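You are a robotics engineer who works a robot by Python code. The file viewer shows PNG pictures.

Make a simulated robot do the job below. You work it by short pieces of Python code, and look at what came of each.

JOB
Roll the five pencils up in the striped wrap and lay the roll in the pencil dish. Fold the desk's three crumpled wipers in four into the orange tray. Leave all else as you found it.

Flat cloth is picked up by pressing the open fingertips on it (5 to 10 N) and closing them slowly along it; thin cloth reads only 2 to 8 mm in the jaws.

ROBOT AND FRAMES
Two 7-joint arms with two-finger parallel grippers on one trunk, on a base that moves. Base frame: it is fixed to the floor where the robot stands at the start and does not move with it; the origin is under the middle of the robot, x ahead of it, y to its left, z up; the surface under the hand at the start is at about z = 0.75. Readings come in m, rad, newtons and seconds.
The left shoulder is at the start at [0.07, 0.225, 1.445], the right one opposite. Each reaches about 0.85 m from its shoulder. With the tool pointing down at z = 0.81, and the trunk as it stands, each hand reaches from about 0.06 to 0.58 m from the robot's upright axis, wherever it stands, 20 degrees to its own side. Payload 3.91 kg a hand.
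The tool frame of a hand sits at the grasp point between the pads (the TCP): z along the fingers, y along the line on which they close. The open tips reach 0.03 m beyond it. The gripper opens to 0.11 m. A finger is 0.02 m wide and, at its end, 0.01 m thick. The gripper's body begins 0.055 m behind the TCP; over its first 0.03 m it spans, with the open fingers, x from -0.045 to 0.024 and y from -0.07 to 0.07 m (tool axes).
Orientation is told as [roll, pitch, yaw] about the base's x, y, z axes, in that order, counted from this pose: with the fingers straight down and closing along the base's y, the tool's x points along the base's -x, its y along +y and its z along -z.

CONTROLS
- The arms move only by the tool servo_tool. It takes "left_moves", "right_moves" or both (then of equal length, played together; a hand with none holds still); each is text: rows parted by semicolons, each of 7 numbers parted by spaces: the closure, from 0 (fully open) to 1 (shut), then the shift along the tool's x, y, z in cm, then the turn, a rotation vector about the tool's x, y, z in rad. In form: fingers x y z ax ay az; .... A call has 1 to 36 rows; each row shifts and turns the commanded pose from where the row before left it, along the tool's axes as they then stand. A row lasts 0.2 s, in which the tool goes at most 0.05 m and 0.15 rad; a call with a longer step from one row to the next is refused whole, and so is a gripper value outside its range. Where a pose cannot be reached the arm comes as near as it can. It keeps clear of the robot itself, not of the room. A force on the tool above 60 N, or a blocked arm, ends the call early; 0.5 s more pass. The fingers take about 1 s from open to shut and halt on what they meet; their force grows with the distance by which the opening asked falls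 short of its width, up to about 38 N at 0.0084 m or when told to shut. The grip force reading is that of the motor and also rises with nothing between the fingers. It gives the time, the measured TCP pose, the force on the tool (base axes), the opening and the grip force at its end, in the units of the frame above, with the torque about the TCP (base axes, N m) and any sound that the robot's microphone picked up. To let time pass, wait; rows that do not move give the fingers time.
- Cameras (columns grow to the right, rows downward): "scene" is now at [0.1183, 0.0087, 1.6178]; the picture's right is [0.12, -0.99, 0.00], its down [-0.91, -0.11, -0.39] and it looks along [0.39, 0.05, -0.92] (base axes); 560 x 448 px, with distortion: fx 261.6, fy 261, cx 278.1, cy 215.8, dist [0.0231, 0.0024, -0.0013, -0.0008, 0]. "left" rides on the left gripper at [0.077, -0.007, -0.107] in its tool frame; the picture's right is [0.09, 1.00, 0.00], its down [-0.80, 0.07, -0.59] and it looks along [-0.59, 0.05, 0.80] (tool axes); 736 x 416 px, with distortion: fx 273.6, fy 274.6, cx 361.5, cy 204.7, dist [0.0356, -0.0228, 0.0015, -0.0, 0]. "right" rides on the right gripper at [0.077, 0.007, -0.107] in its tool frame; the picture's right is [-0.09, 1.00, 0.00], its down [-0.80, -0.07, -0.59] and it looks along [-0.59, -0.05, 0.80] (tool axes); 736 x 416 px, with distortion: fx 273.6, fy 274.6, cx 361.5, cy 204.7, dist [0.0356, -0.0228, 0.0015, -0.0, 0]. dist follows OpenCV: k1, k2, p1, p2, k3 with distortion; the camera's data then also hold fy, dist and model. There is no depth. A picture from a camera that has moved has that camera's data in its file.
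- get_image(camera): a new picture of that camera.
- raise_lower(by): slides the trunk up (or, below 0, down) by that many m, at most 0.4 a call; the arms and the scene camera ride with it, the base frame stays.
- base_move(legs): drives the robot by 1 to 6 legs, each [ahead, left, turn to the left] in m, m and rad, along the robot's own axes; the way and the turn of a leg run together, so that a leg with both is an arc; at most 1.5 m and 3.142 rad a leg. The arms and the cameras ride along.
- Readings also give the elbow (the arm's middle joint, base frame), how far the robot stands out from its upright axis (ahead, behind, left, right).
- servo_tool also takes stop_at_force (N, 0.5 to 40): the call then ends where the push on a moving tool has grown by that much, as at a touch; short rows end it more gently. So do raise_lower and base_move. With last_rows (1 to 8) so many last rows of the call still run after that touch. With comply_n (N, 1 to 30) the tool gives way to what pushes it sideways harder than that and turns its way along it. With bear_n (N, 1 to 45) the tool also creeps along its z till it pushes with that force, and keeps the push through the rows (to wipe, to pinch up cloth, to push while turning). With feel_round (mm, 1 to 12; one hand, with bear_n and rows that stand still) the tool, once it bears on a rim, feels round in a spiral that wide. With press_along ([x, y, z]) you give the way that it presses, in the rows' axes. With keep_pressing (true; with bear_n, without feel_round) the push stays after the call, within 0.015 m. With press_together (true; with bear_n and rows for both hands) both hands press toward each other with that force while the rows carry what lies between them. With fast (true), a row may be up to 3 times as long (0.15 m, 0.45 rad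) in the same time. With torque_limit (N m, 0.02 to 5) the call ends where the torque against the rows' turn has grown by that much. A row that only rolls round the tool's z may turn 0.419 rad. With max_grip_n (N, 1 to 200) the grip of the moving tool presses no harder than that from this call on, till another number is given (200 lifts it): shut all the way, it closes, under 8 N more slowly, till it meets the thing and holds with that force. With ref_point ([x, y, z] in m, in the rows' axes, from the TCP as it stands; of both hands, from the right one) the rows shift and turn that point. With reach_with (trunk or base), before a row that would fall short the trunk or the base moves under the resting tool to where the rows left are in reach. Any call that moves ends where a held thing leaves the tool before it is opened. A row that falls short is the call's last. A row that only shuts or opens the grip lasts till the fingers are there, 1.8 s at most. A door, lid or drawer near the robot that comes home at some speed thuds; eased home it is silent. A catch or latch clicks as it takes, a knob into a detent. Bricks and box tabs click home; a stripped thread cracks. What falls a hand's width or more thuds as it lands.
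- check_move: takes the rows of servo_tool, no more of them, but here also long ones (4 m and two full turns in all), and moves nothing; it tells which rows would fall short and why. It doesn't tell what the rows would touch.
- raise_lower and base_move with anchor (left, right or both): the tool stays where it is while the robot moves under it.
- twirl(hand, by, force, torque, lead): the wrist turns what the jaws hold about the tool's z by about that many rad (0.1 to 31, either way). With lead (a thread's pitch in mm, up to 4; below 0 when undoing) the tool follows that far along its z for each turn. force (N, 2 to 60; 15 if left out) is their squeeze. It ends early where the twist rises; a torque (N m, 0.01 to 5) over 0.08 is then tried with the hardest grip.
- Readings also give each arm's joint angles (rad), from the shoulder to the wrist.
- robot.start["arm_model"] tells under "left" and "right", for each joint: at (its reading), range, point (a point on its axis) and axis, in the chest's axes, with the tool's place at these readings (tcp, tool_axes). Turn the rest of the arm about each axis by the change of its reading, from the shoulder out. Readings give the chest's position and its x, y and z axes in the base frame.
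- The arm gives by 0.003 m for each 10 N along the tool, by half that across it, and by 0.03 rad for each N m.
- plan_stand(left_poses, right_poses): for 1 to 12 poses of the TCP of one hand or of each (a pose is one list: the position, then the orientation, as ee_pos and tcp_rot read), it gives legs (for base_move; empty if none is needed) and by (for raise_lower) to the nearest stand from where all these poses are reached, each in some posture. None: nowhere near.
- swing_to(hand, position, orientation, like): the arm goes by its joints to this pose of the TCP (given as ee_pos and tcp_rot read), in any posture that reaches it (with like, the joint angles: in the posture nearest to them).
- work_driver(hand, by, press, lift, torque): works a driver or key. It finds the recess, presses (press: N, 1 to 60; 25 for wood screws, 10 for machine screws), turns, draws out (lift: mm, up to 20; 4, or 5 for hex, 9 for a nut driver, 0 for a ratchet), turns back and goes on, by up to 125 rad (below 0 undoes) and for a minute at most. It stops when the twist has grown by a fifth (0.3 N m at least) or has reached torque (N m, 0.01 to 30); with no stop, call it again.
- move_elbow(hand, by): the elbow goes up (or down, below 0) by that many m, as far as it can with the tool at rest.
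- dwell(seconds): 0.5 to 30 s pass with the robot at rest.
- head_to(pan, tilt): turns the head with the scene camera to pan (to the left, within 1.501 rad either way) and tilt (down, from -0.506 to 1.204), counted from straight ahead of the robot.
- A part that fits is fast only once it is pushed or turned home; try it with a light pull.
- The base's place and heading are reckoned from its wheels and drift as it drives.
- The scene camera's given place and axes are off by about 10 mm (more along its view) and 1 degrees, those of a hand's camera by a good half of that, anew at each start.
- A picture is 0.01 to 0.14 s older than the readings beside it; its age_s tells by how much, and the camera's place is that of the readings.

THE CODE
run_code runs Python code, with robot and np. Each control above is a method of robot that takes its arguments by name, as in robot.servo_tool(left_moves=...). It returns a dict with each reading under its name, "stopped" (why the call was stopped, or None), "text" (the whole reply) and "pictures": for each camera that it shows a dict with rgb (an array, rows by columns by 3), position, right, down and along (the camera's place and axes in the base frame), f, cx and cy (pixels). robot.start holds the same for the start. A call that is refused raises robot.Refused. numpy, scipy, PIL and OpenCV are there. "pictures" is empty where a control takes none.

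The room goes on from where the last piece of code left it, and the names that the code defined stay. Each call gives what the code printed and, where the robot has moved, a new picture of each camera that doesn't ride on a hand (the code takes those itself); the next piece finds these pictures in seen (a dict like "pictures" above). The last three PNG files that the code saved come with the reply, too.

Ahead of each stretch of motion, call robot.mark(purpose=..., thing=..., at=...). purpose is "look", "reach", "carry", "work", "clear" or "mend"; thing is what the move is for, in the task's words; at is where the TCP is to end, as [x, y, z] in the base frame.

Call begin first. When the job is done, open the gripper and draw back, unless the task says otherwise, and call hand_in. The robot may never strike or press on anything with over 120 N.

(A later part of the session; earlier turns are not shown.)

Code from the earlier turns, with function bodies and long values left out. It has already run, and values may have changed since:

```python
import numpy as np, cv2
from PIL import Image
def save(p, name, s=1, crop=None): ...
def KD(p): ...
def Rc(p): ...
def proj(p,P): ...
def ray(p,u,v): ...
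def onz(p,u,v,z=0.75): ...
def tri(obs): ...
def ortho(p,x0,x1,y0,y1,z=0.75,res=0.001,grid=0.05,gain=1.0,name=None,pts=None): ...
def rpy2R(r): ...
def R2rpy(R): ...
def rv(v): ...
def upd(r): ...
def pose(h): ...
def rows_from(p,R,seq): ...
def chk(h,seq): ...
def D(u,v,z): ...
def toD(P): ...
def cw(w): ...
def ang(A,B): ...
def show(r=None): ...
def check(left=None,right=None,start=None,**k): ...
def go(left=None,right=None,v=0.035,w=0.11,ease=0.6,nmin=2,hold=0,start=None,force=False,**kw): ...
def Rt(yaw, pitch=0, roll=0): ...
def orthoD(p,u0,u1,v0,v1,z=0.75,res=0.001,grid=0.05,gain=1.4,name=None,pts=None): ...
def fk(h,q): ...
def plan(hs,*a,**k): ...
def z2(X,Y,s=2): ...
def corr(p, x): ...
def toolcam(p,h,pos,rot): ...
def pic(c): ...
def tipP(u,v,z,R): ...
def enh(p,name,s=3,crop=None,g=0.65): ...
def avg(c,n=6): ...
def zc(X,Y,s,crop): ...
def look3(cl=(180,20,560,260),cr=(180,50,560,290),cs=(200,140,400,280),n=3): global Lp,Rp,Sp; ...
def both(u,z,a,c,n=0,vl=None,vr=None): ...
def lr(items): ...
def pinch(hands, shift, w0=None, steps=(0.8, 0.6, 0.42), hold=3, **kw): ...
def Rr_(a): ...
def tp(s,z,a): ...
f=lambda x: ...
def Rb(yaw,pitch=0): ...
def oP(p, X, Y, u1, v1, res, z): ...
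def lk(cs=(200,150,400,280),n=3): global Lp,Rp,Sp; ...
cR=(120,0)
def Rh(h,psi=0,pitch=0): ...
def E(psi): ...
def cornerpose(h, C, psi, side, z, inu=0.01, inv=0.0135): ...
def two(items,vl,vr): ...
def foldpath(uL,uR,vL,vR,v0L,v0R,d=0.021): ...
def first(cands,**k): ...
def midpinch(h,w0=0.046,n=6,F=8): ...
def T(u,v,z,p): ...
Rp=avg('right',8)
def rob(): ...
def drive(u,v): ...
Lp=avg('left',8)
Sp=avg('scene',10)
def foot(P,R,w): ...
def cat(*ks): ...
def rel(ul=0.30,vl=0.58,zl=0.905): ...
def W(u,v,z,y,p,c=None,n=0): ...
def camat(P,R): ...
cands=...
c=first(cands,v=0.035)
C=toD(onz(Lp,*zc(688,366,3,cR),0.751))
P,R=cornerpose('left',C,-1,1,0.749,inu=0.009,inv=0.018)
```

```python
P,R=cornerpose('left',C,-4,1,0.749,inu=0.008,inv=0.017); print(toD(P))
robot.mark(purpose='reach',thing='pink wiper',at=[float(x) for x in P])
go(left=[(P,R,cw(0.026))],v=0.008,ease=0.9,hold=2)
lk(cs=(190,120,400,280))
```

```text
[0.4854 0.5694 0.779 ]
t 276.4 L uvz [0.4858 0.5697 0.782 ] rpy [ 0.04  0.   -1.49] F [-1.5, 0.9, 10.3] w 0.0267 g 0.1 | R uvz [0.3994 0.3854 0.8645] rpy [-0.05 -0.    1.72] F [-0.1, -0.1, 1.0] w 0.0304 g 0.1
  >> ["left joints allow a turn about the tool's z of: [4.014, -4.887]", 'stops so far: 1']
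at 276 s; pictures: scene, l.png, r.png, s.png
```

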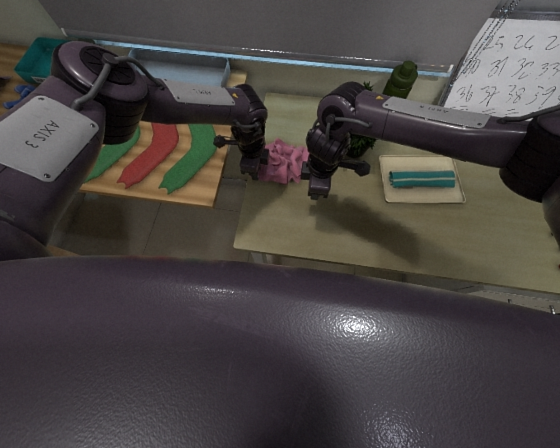

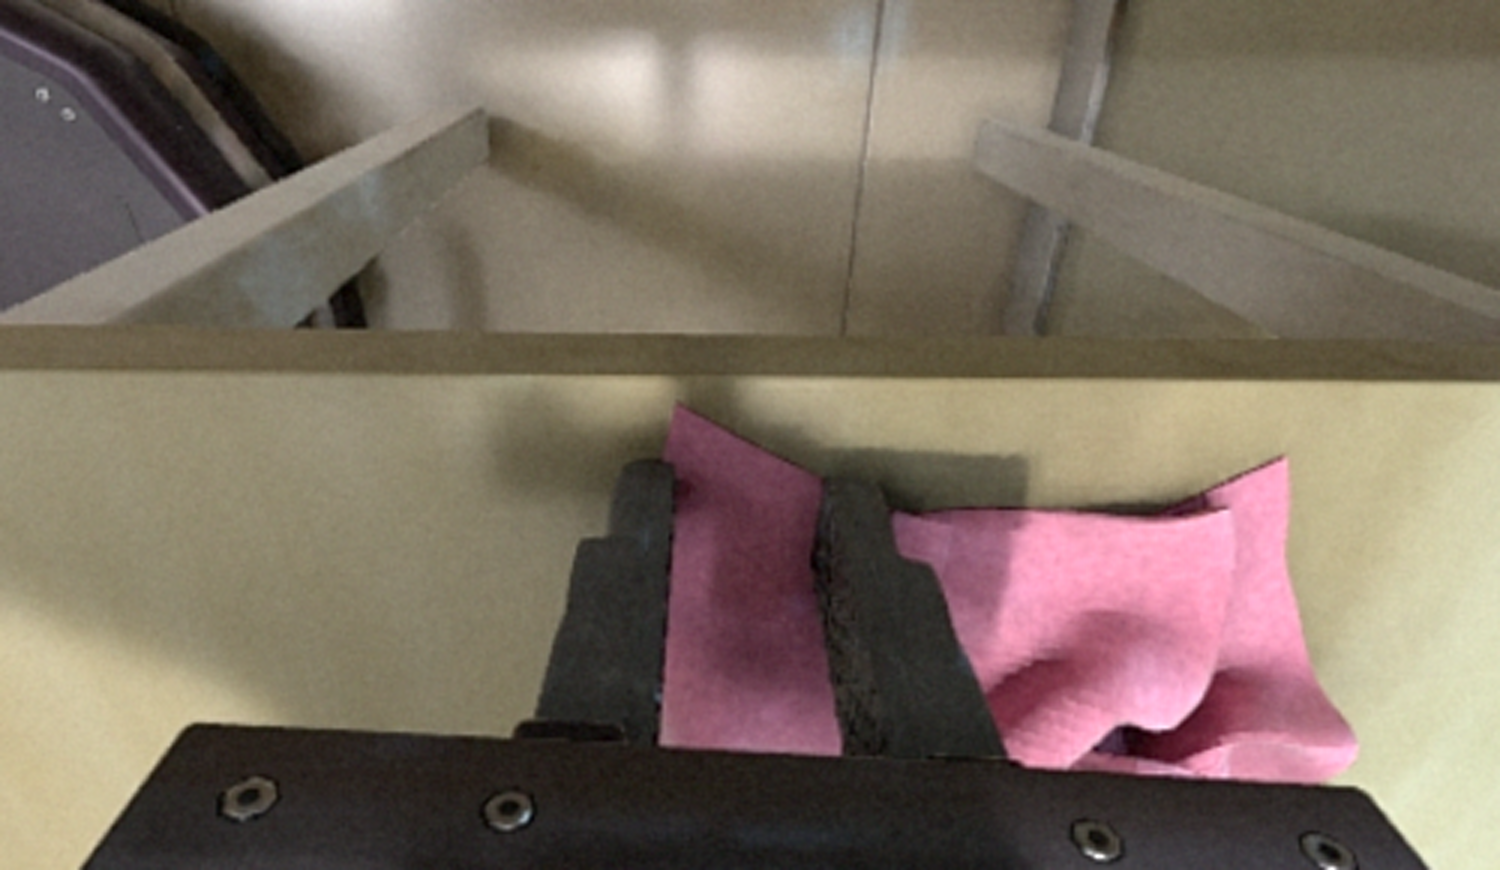

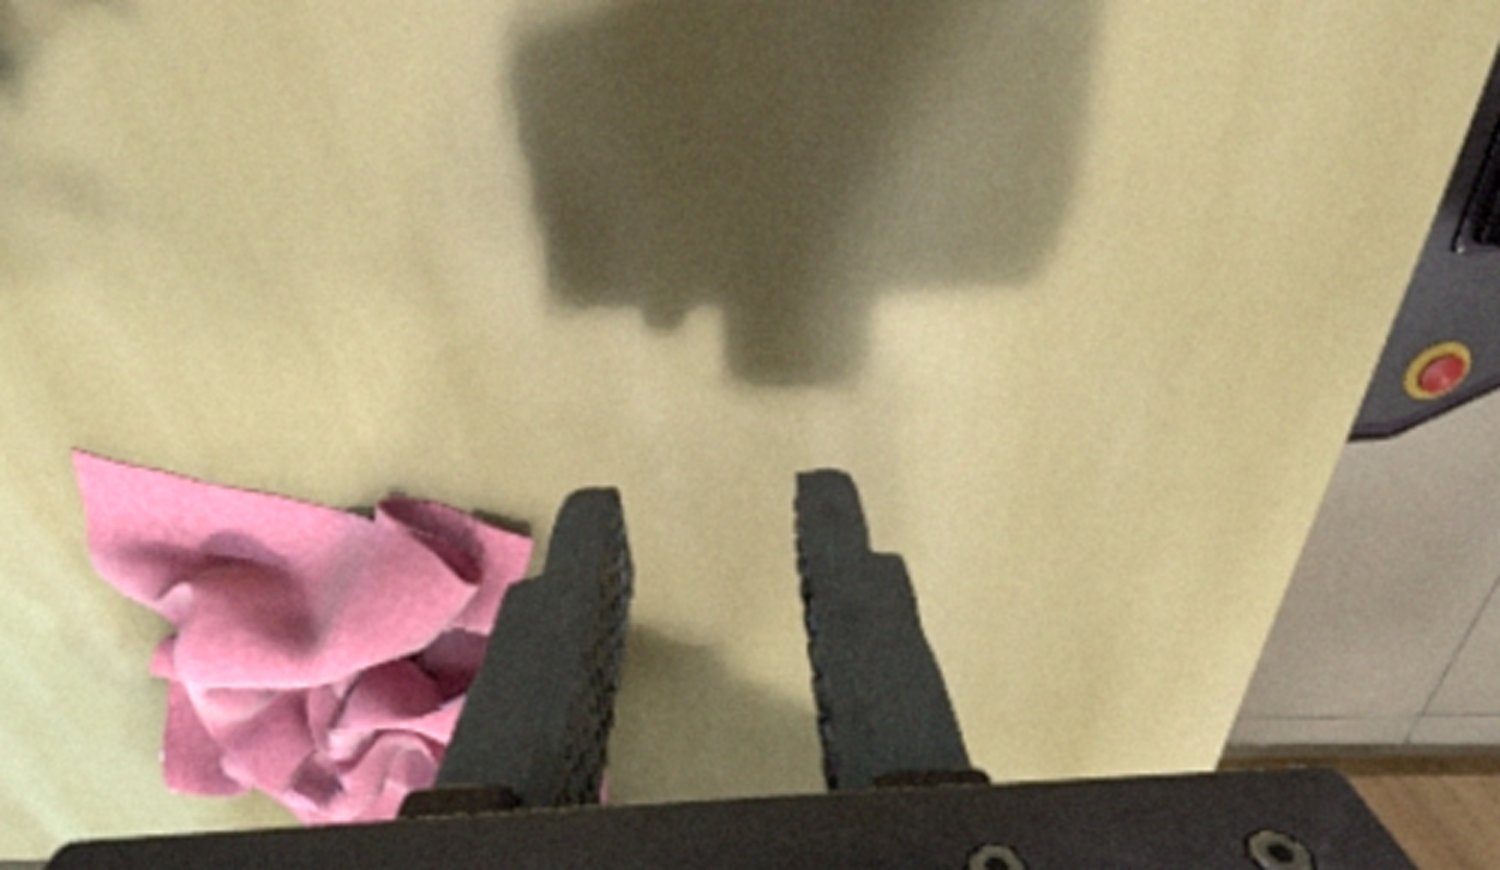

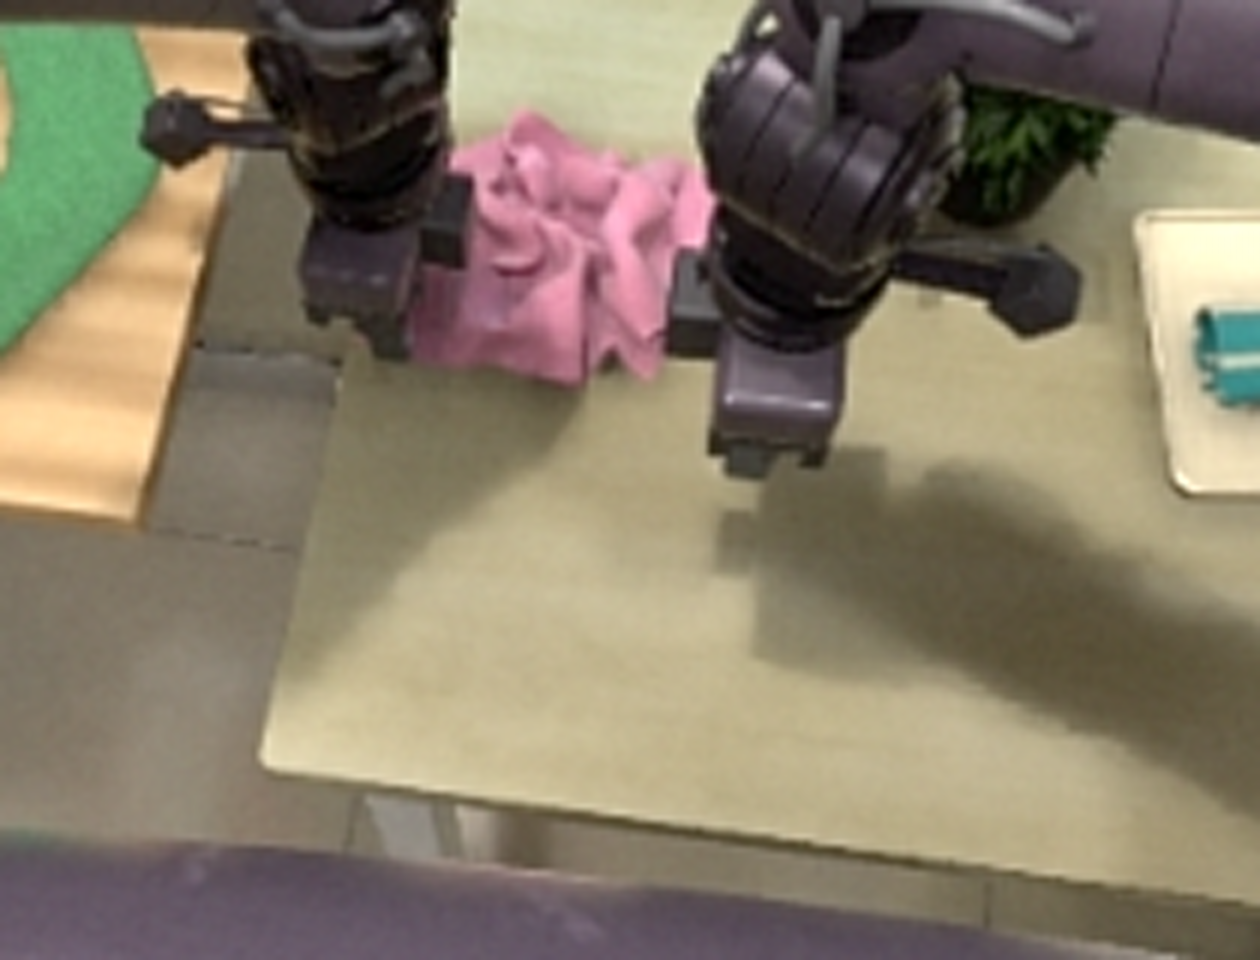

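```python
eu,ev=E(-4); sh=D(*(0.011*eu),0)+[0,0,0.0005]
robot.mark(purpose='work',thing='pink wiper',at=[float(x) for x in pose('left')[0]+sh])
pinch(['left'],dict(left=sh))
lk(cs=(190,120,400,280))
```

```text
t 278.4 L uvz [0.4967 0.568  0.7825] rpy [ 0.04  0.   -1.49] F [-1.6, -0.5, 9.0] w 0.0026 g 9.4 | R uvz [0.3994 0.3852 0.8646] rpy [-0.05 -0.    1.72] F [-0.6, -0.8, 0.8] w 0.0304 g 0.1
  >> ["left joints allow a turn about the tool's z of: [4.014, -4.887]", 'stops so far: 1']
at 278 s; pictures: scene, l.png, r.png, s.png
```

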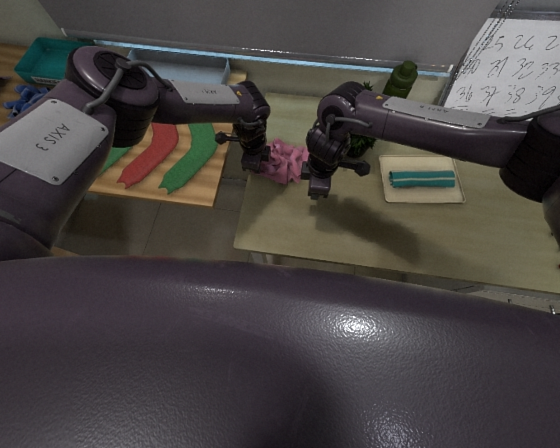

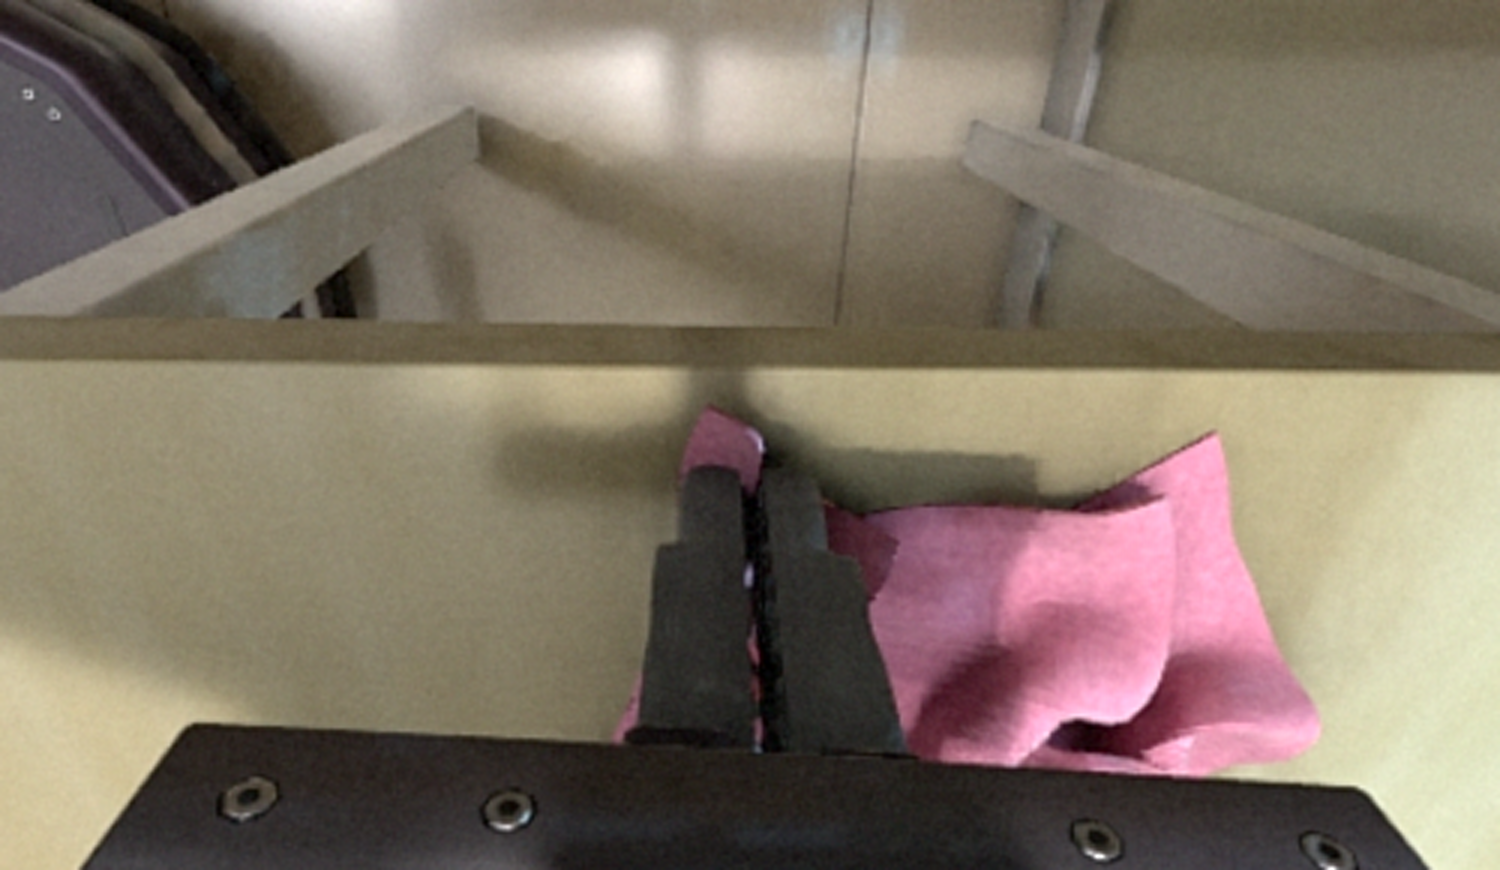

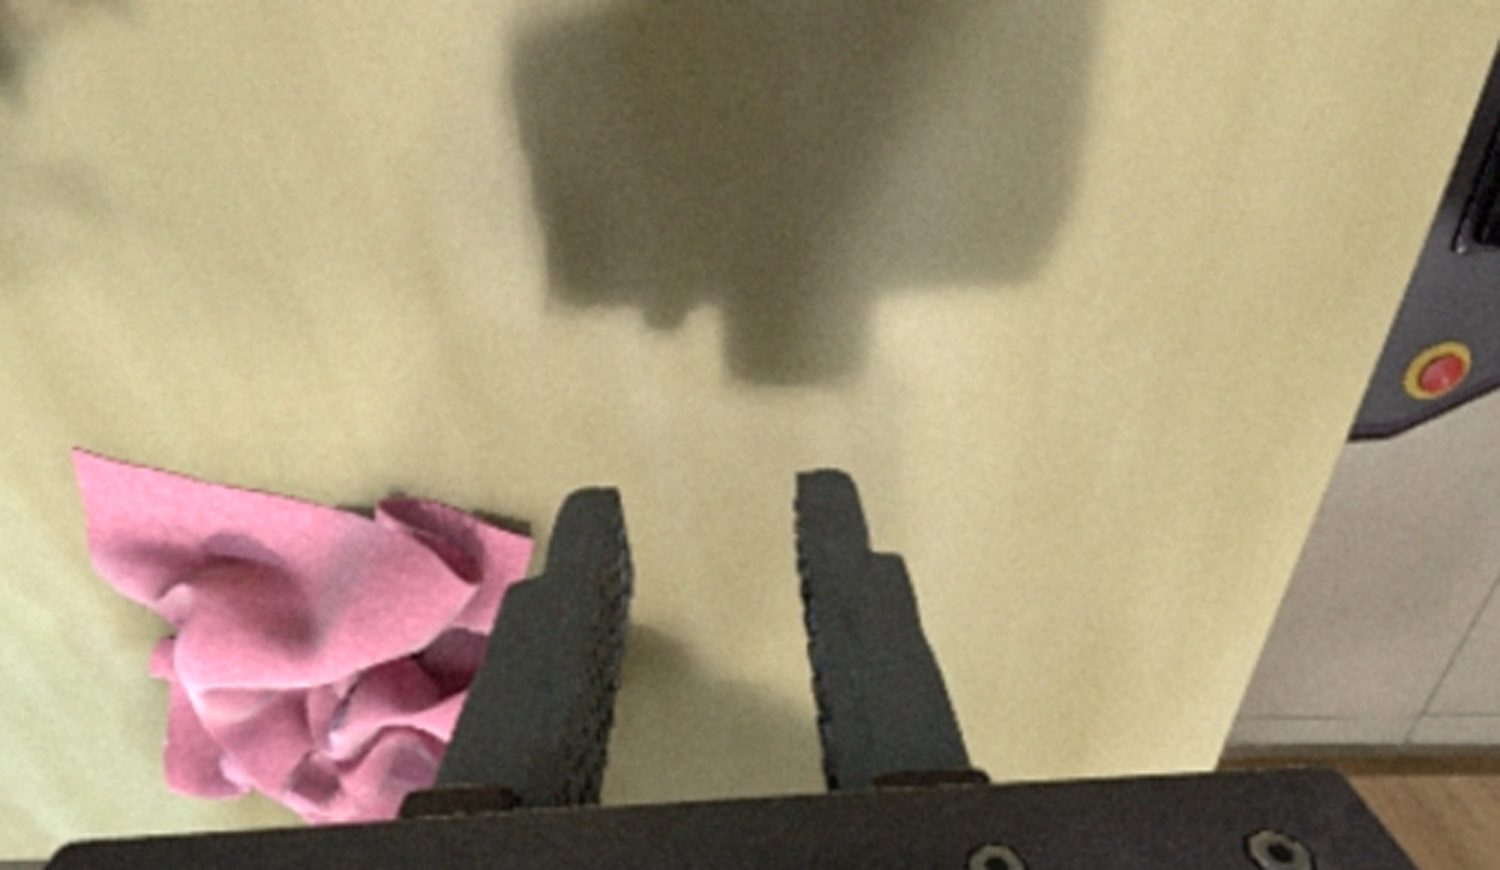

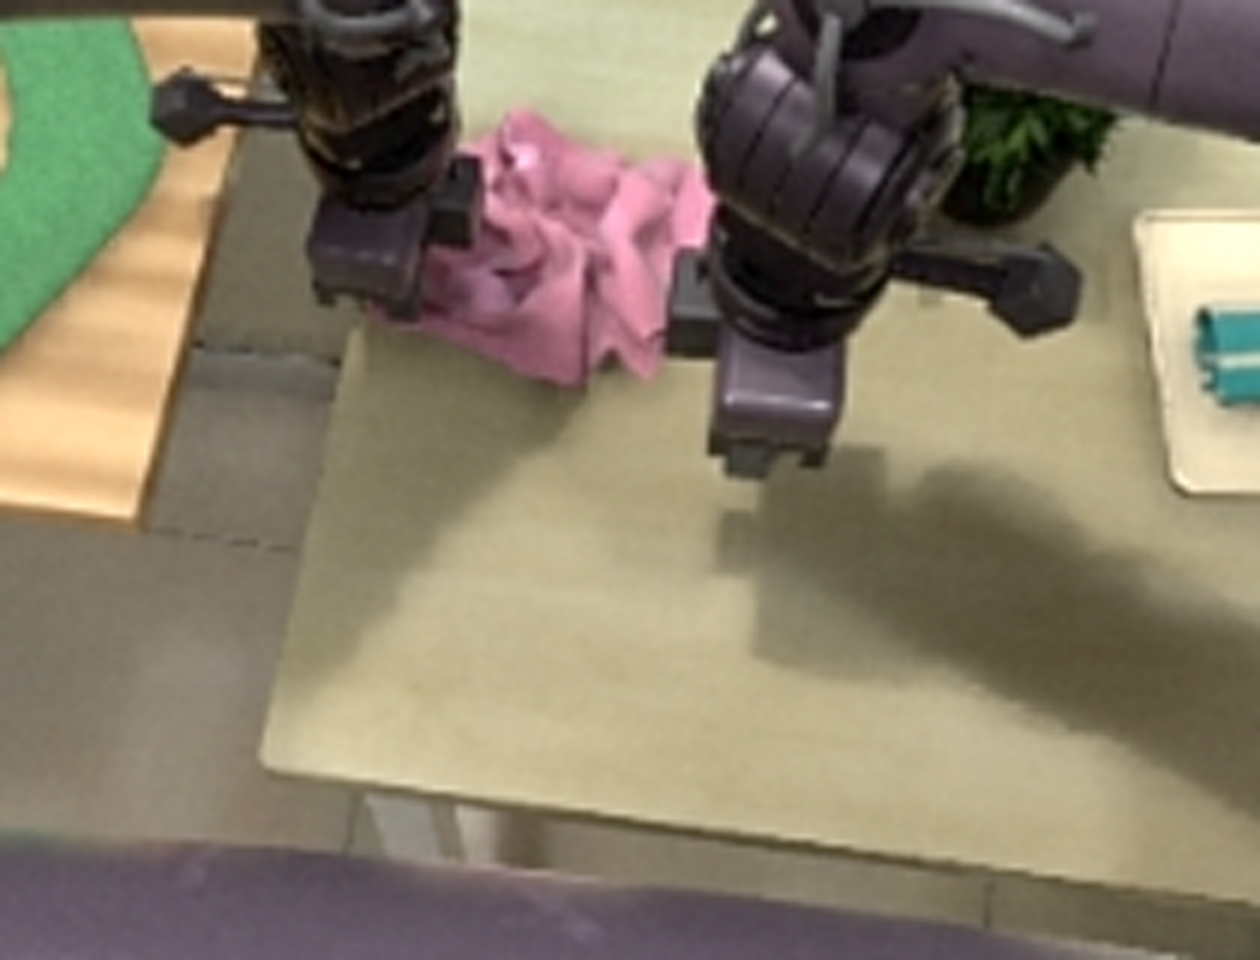

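```python
Ra=Rh('left',-2,-2); Rb=Rh('left',8,-3)
c=dict(left=[(tipP(0.488,0.571,0.772,Ra),Ra,1.0,3),(tipP(0.415,0.592,0.815,Rb),Rb,1.0)])
robot.mark(purpose='work',thing='pink wiper',at=[float(x) for x in c['left'][-1][0]])
go(**c,v=0.016)
lk(cs=(190,120,400,280))
```

```text
t 280.7 L uvz [0.414  0.5927 0.8423] rpy [ 0.05  0.   -1.28] F [0.3, -0.1, -1.0] w 0.0026 g 9.7 | R uvz [0.3998 0.3857 0.8644] rpy [-0.05 -0.    1.72] F [0.5, 0.3, 1.6] w 0.0304 g 0.1
  >> ["left joints allow a turn about the tool's z of: [4.363, -2.094]", 'stops so far: 1']
at 281 s; pictures: scene, l.png, r.png, s.png
```

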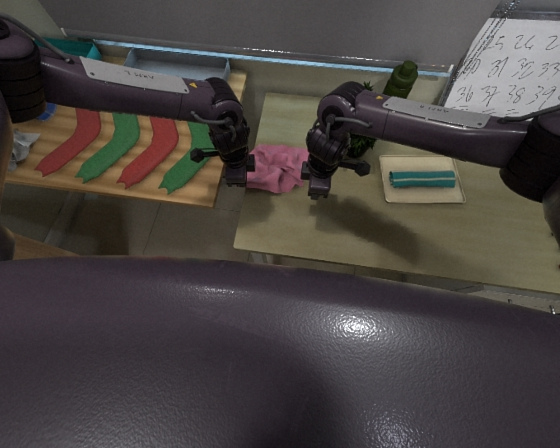

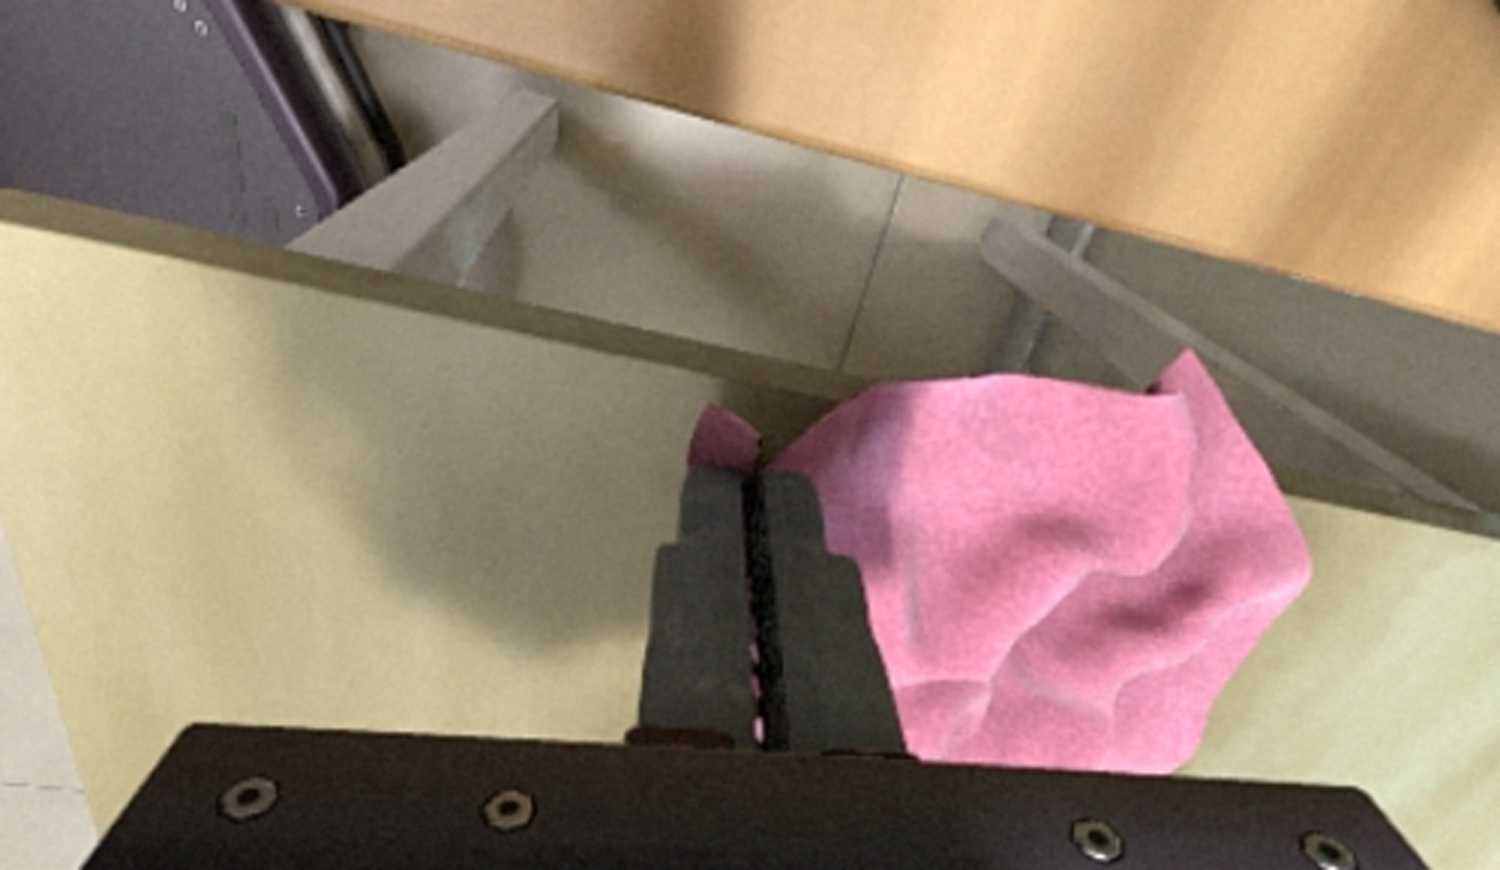

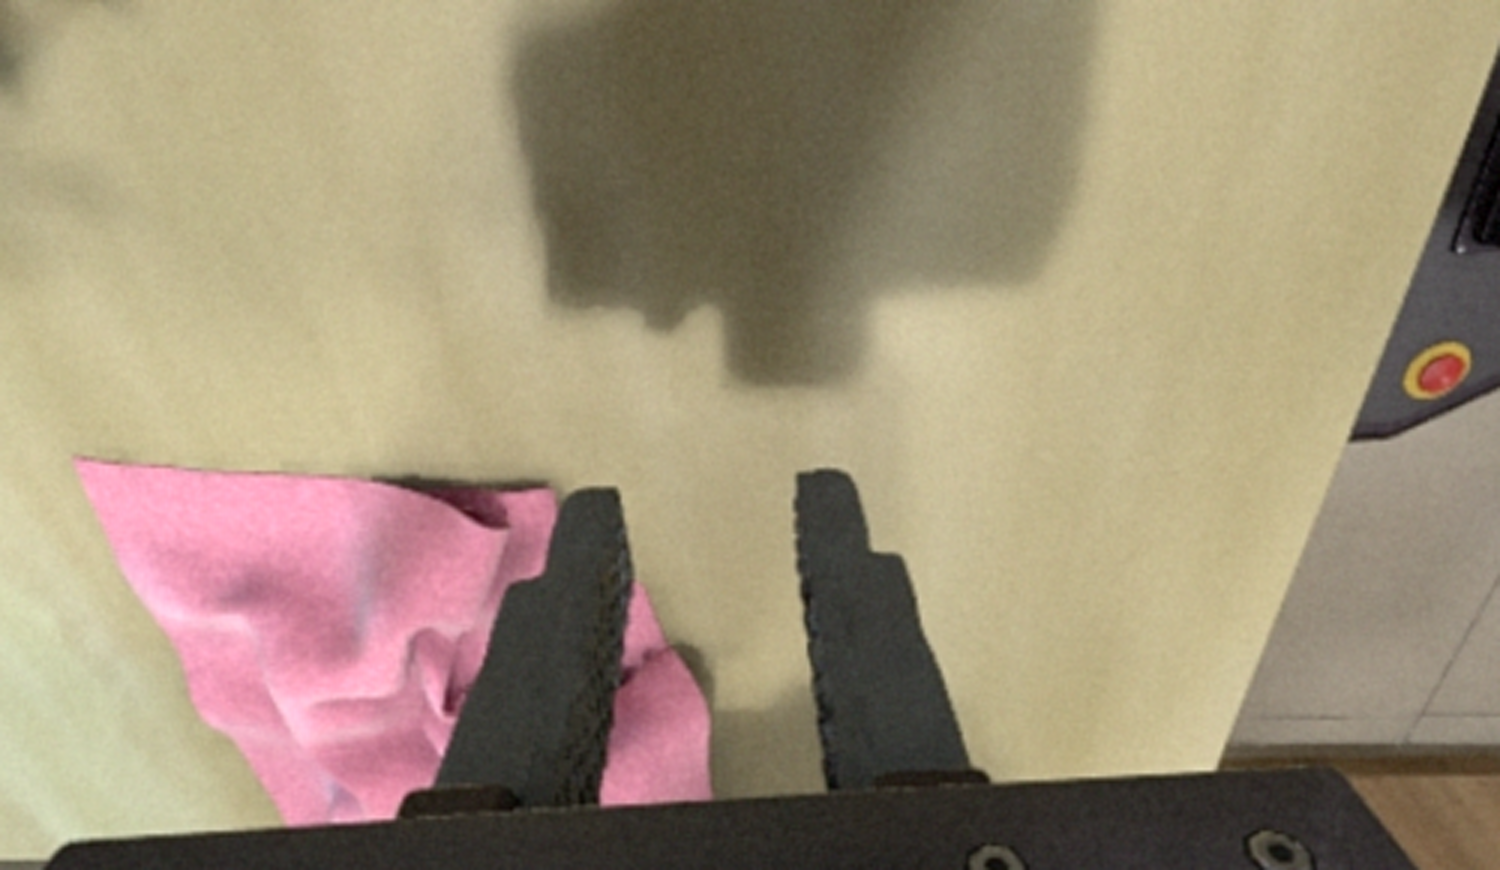

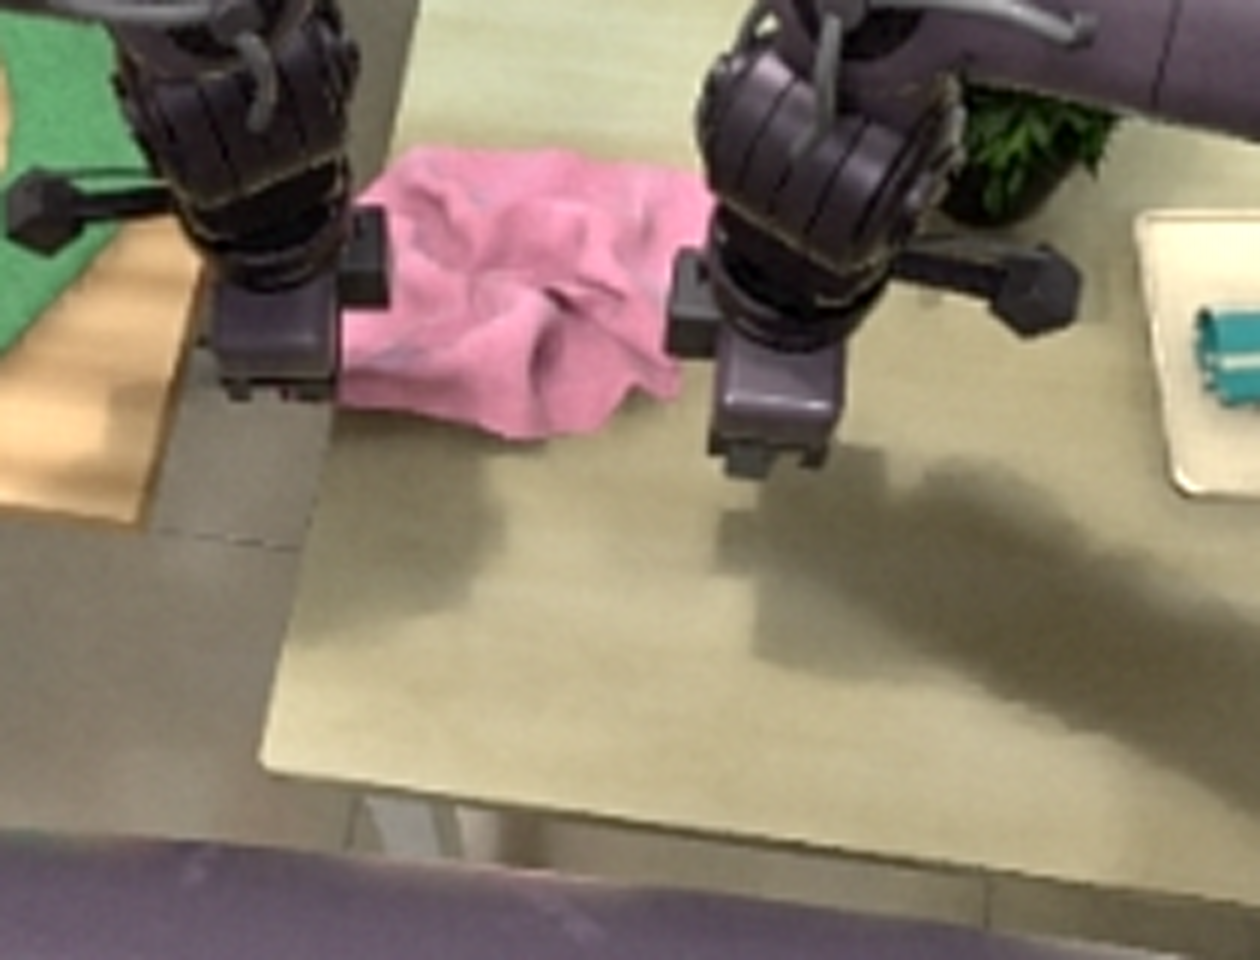

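```python
cs=(190,120)
X,e=tri([(Rp,*zc(556,490,3,cR)),(Sp,*zc(678,398,6,cs))]); print(toD(X),e)
a=orthoD(Rp,0.40,0.56,0.37,0.53,z=0.753,res=0.0002,grid=0.02,gain=1.2)
b=orthoD(Sp,0.40,0.56,0.37,0.53,z=0.753,res=0.0002,grid=0.02,gain=1.5)
Image.fromarray(np.hstack([a,b])).save('o.png')
enh(Rp,'r2.png',8,(220,130,380,270),g=1.1)
```

```text
[0.4568 0.4174 0.7575] [array([-0.8,  0.5]), array([0.1, 0.3])]
at 281 s; pictures: o.png, r2.png
```

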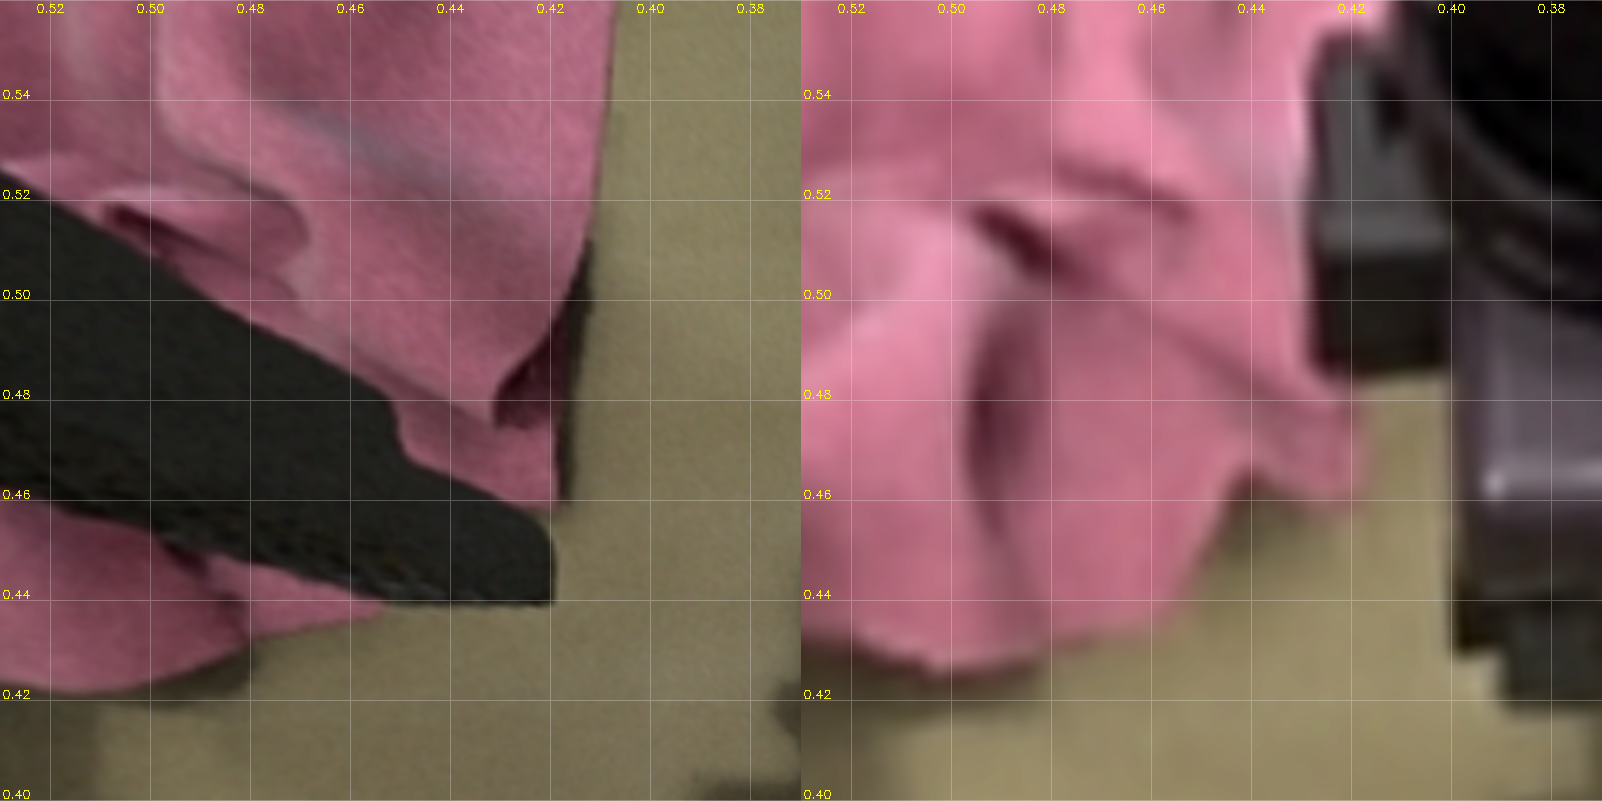

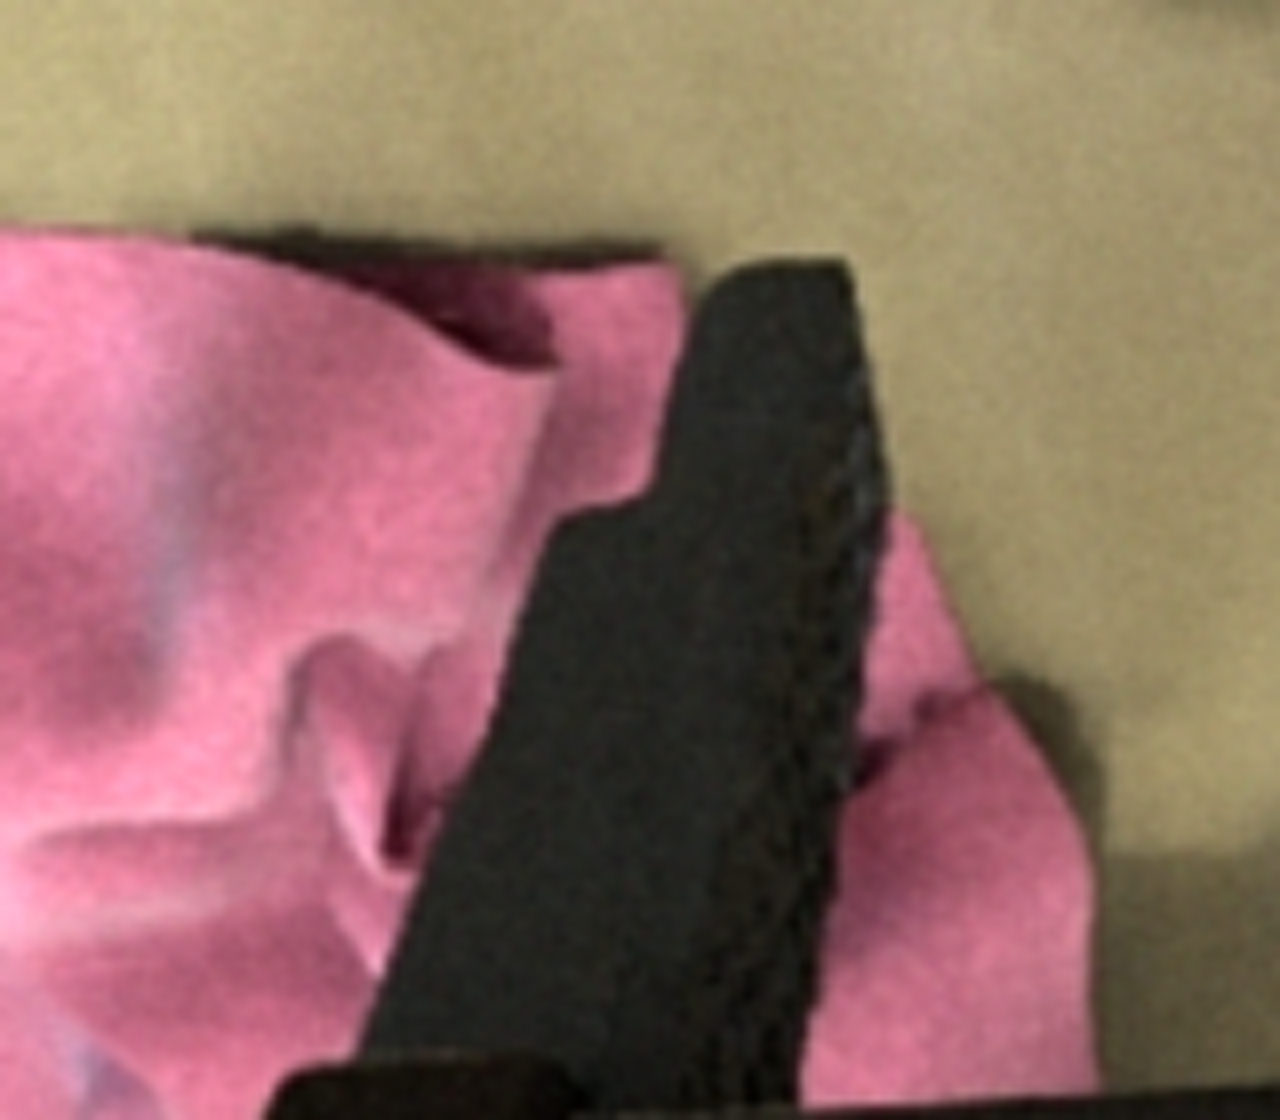

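```python
Rb=Rh('left',16,-6)
c=dict(left=[(tipP(0.325,0.585,0.795,Rb),Rb,1.0)])
print(check(**c,v=0.016))
robot.mark(purpose='work',thing='pink wiper',at=[float(x) for x in c['left'][-1][0]])
go(**c,v=0.016)
lk(cs=(190,120,400,280))
```

```text
[6 rows] every row is in reach
t 283.0 L uvz [0.3208 0.5838 0.825 ] rpy [ 0.1   0.   -1.15] F [0.1, 0.0, 1.2] w 0.0026 g 8.5 | R uvz [0.3996 0.3858 0.8645] rpy [-0.05 -0.    1.72] F [0.5, 0.3, 1.6] w 0.0304 g 0.1
  >> ["left joints allow a turn about the tool's z of: [4.538, -1.745]", 'stops so far: 1']
at 283 s; pictures: scene, l.png, r.png, s.png
```

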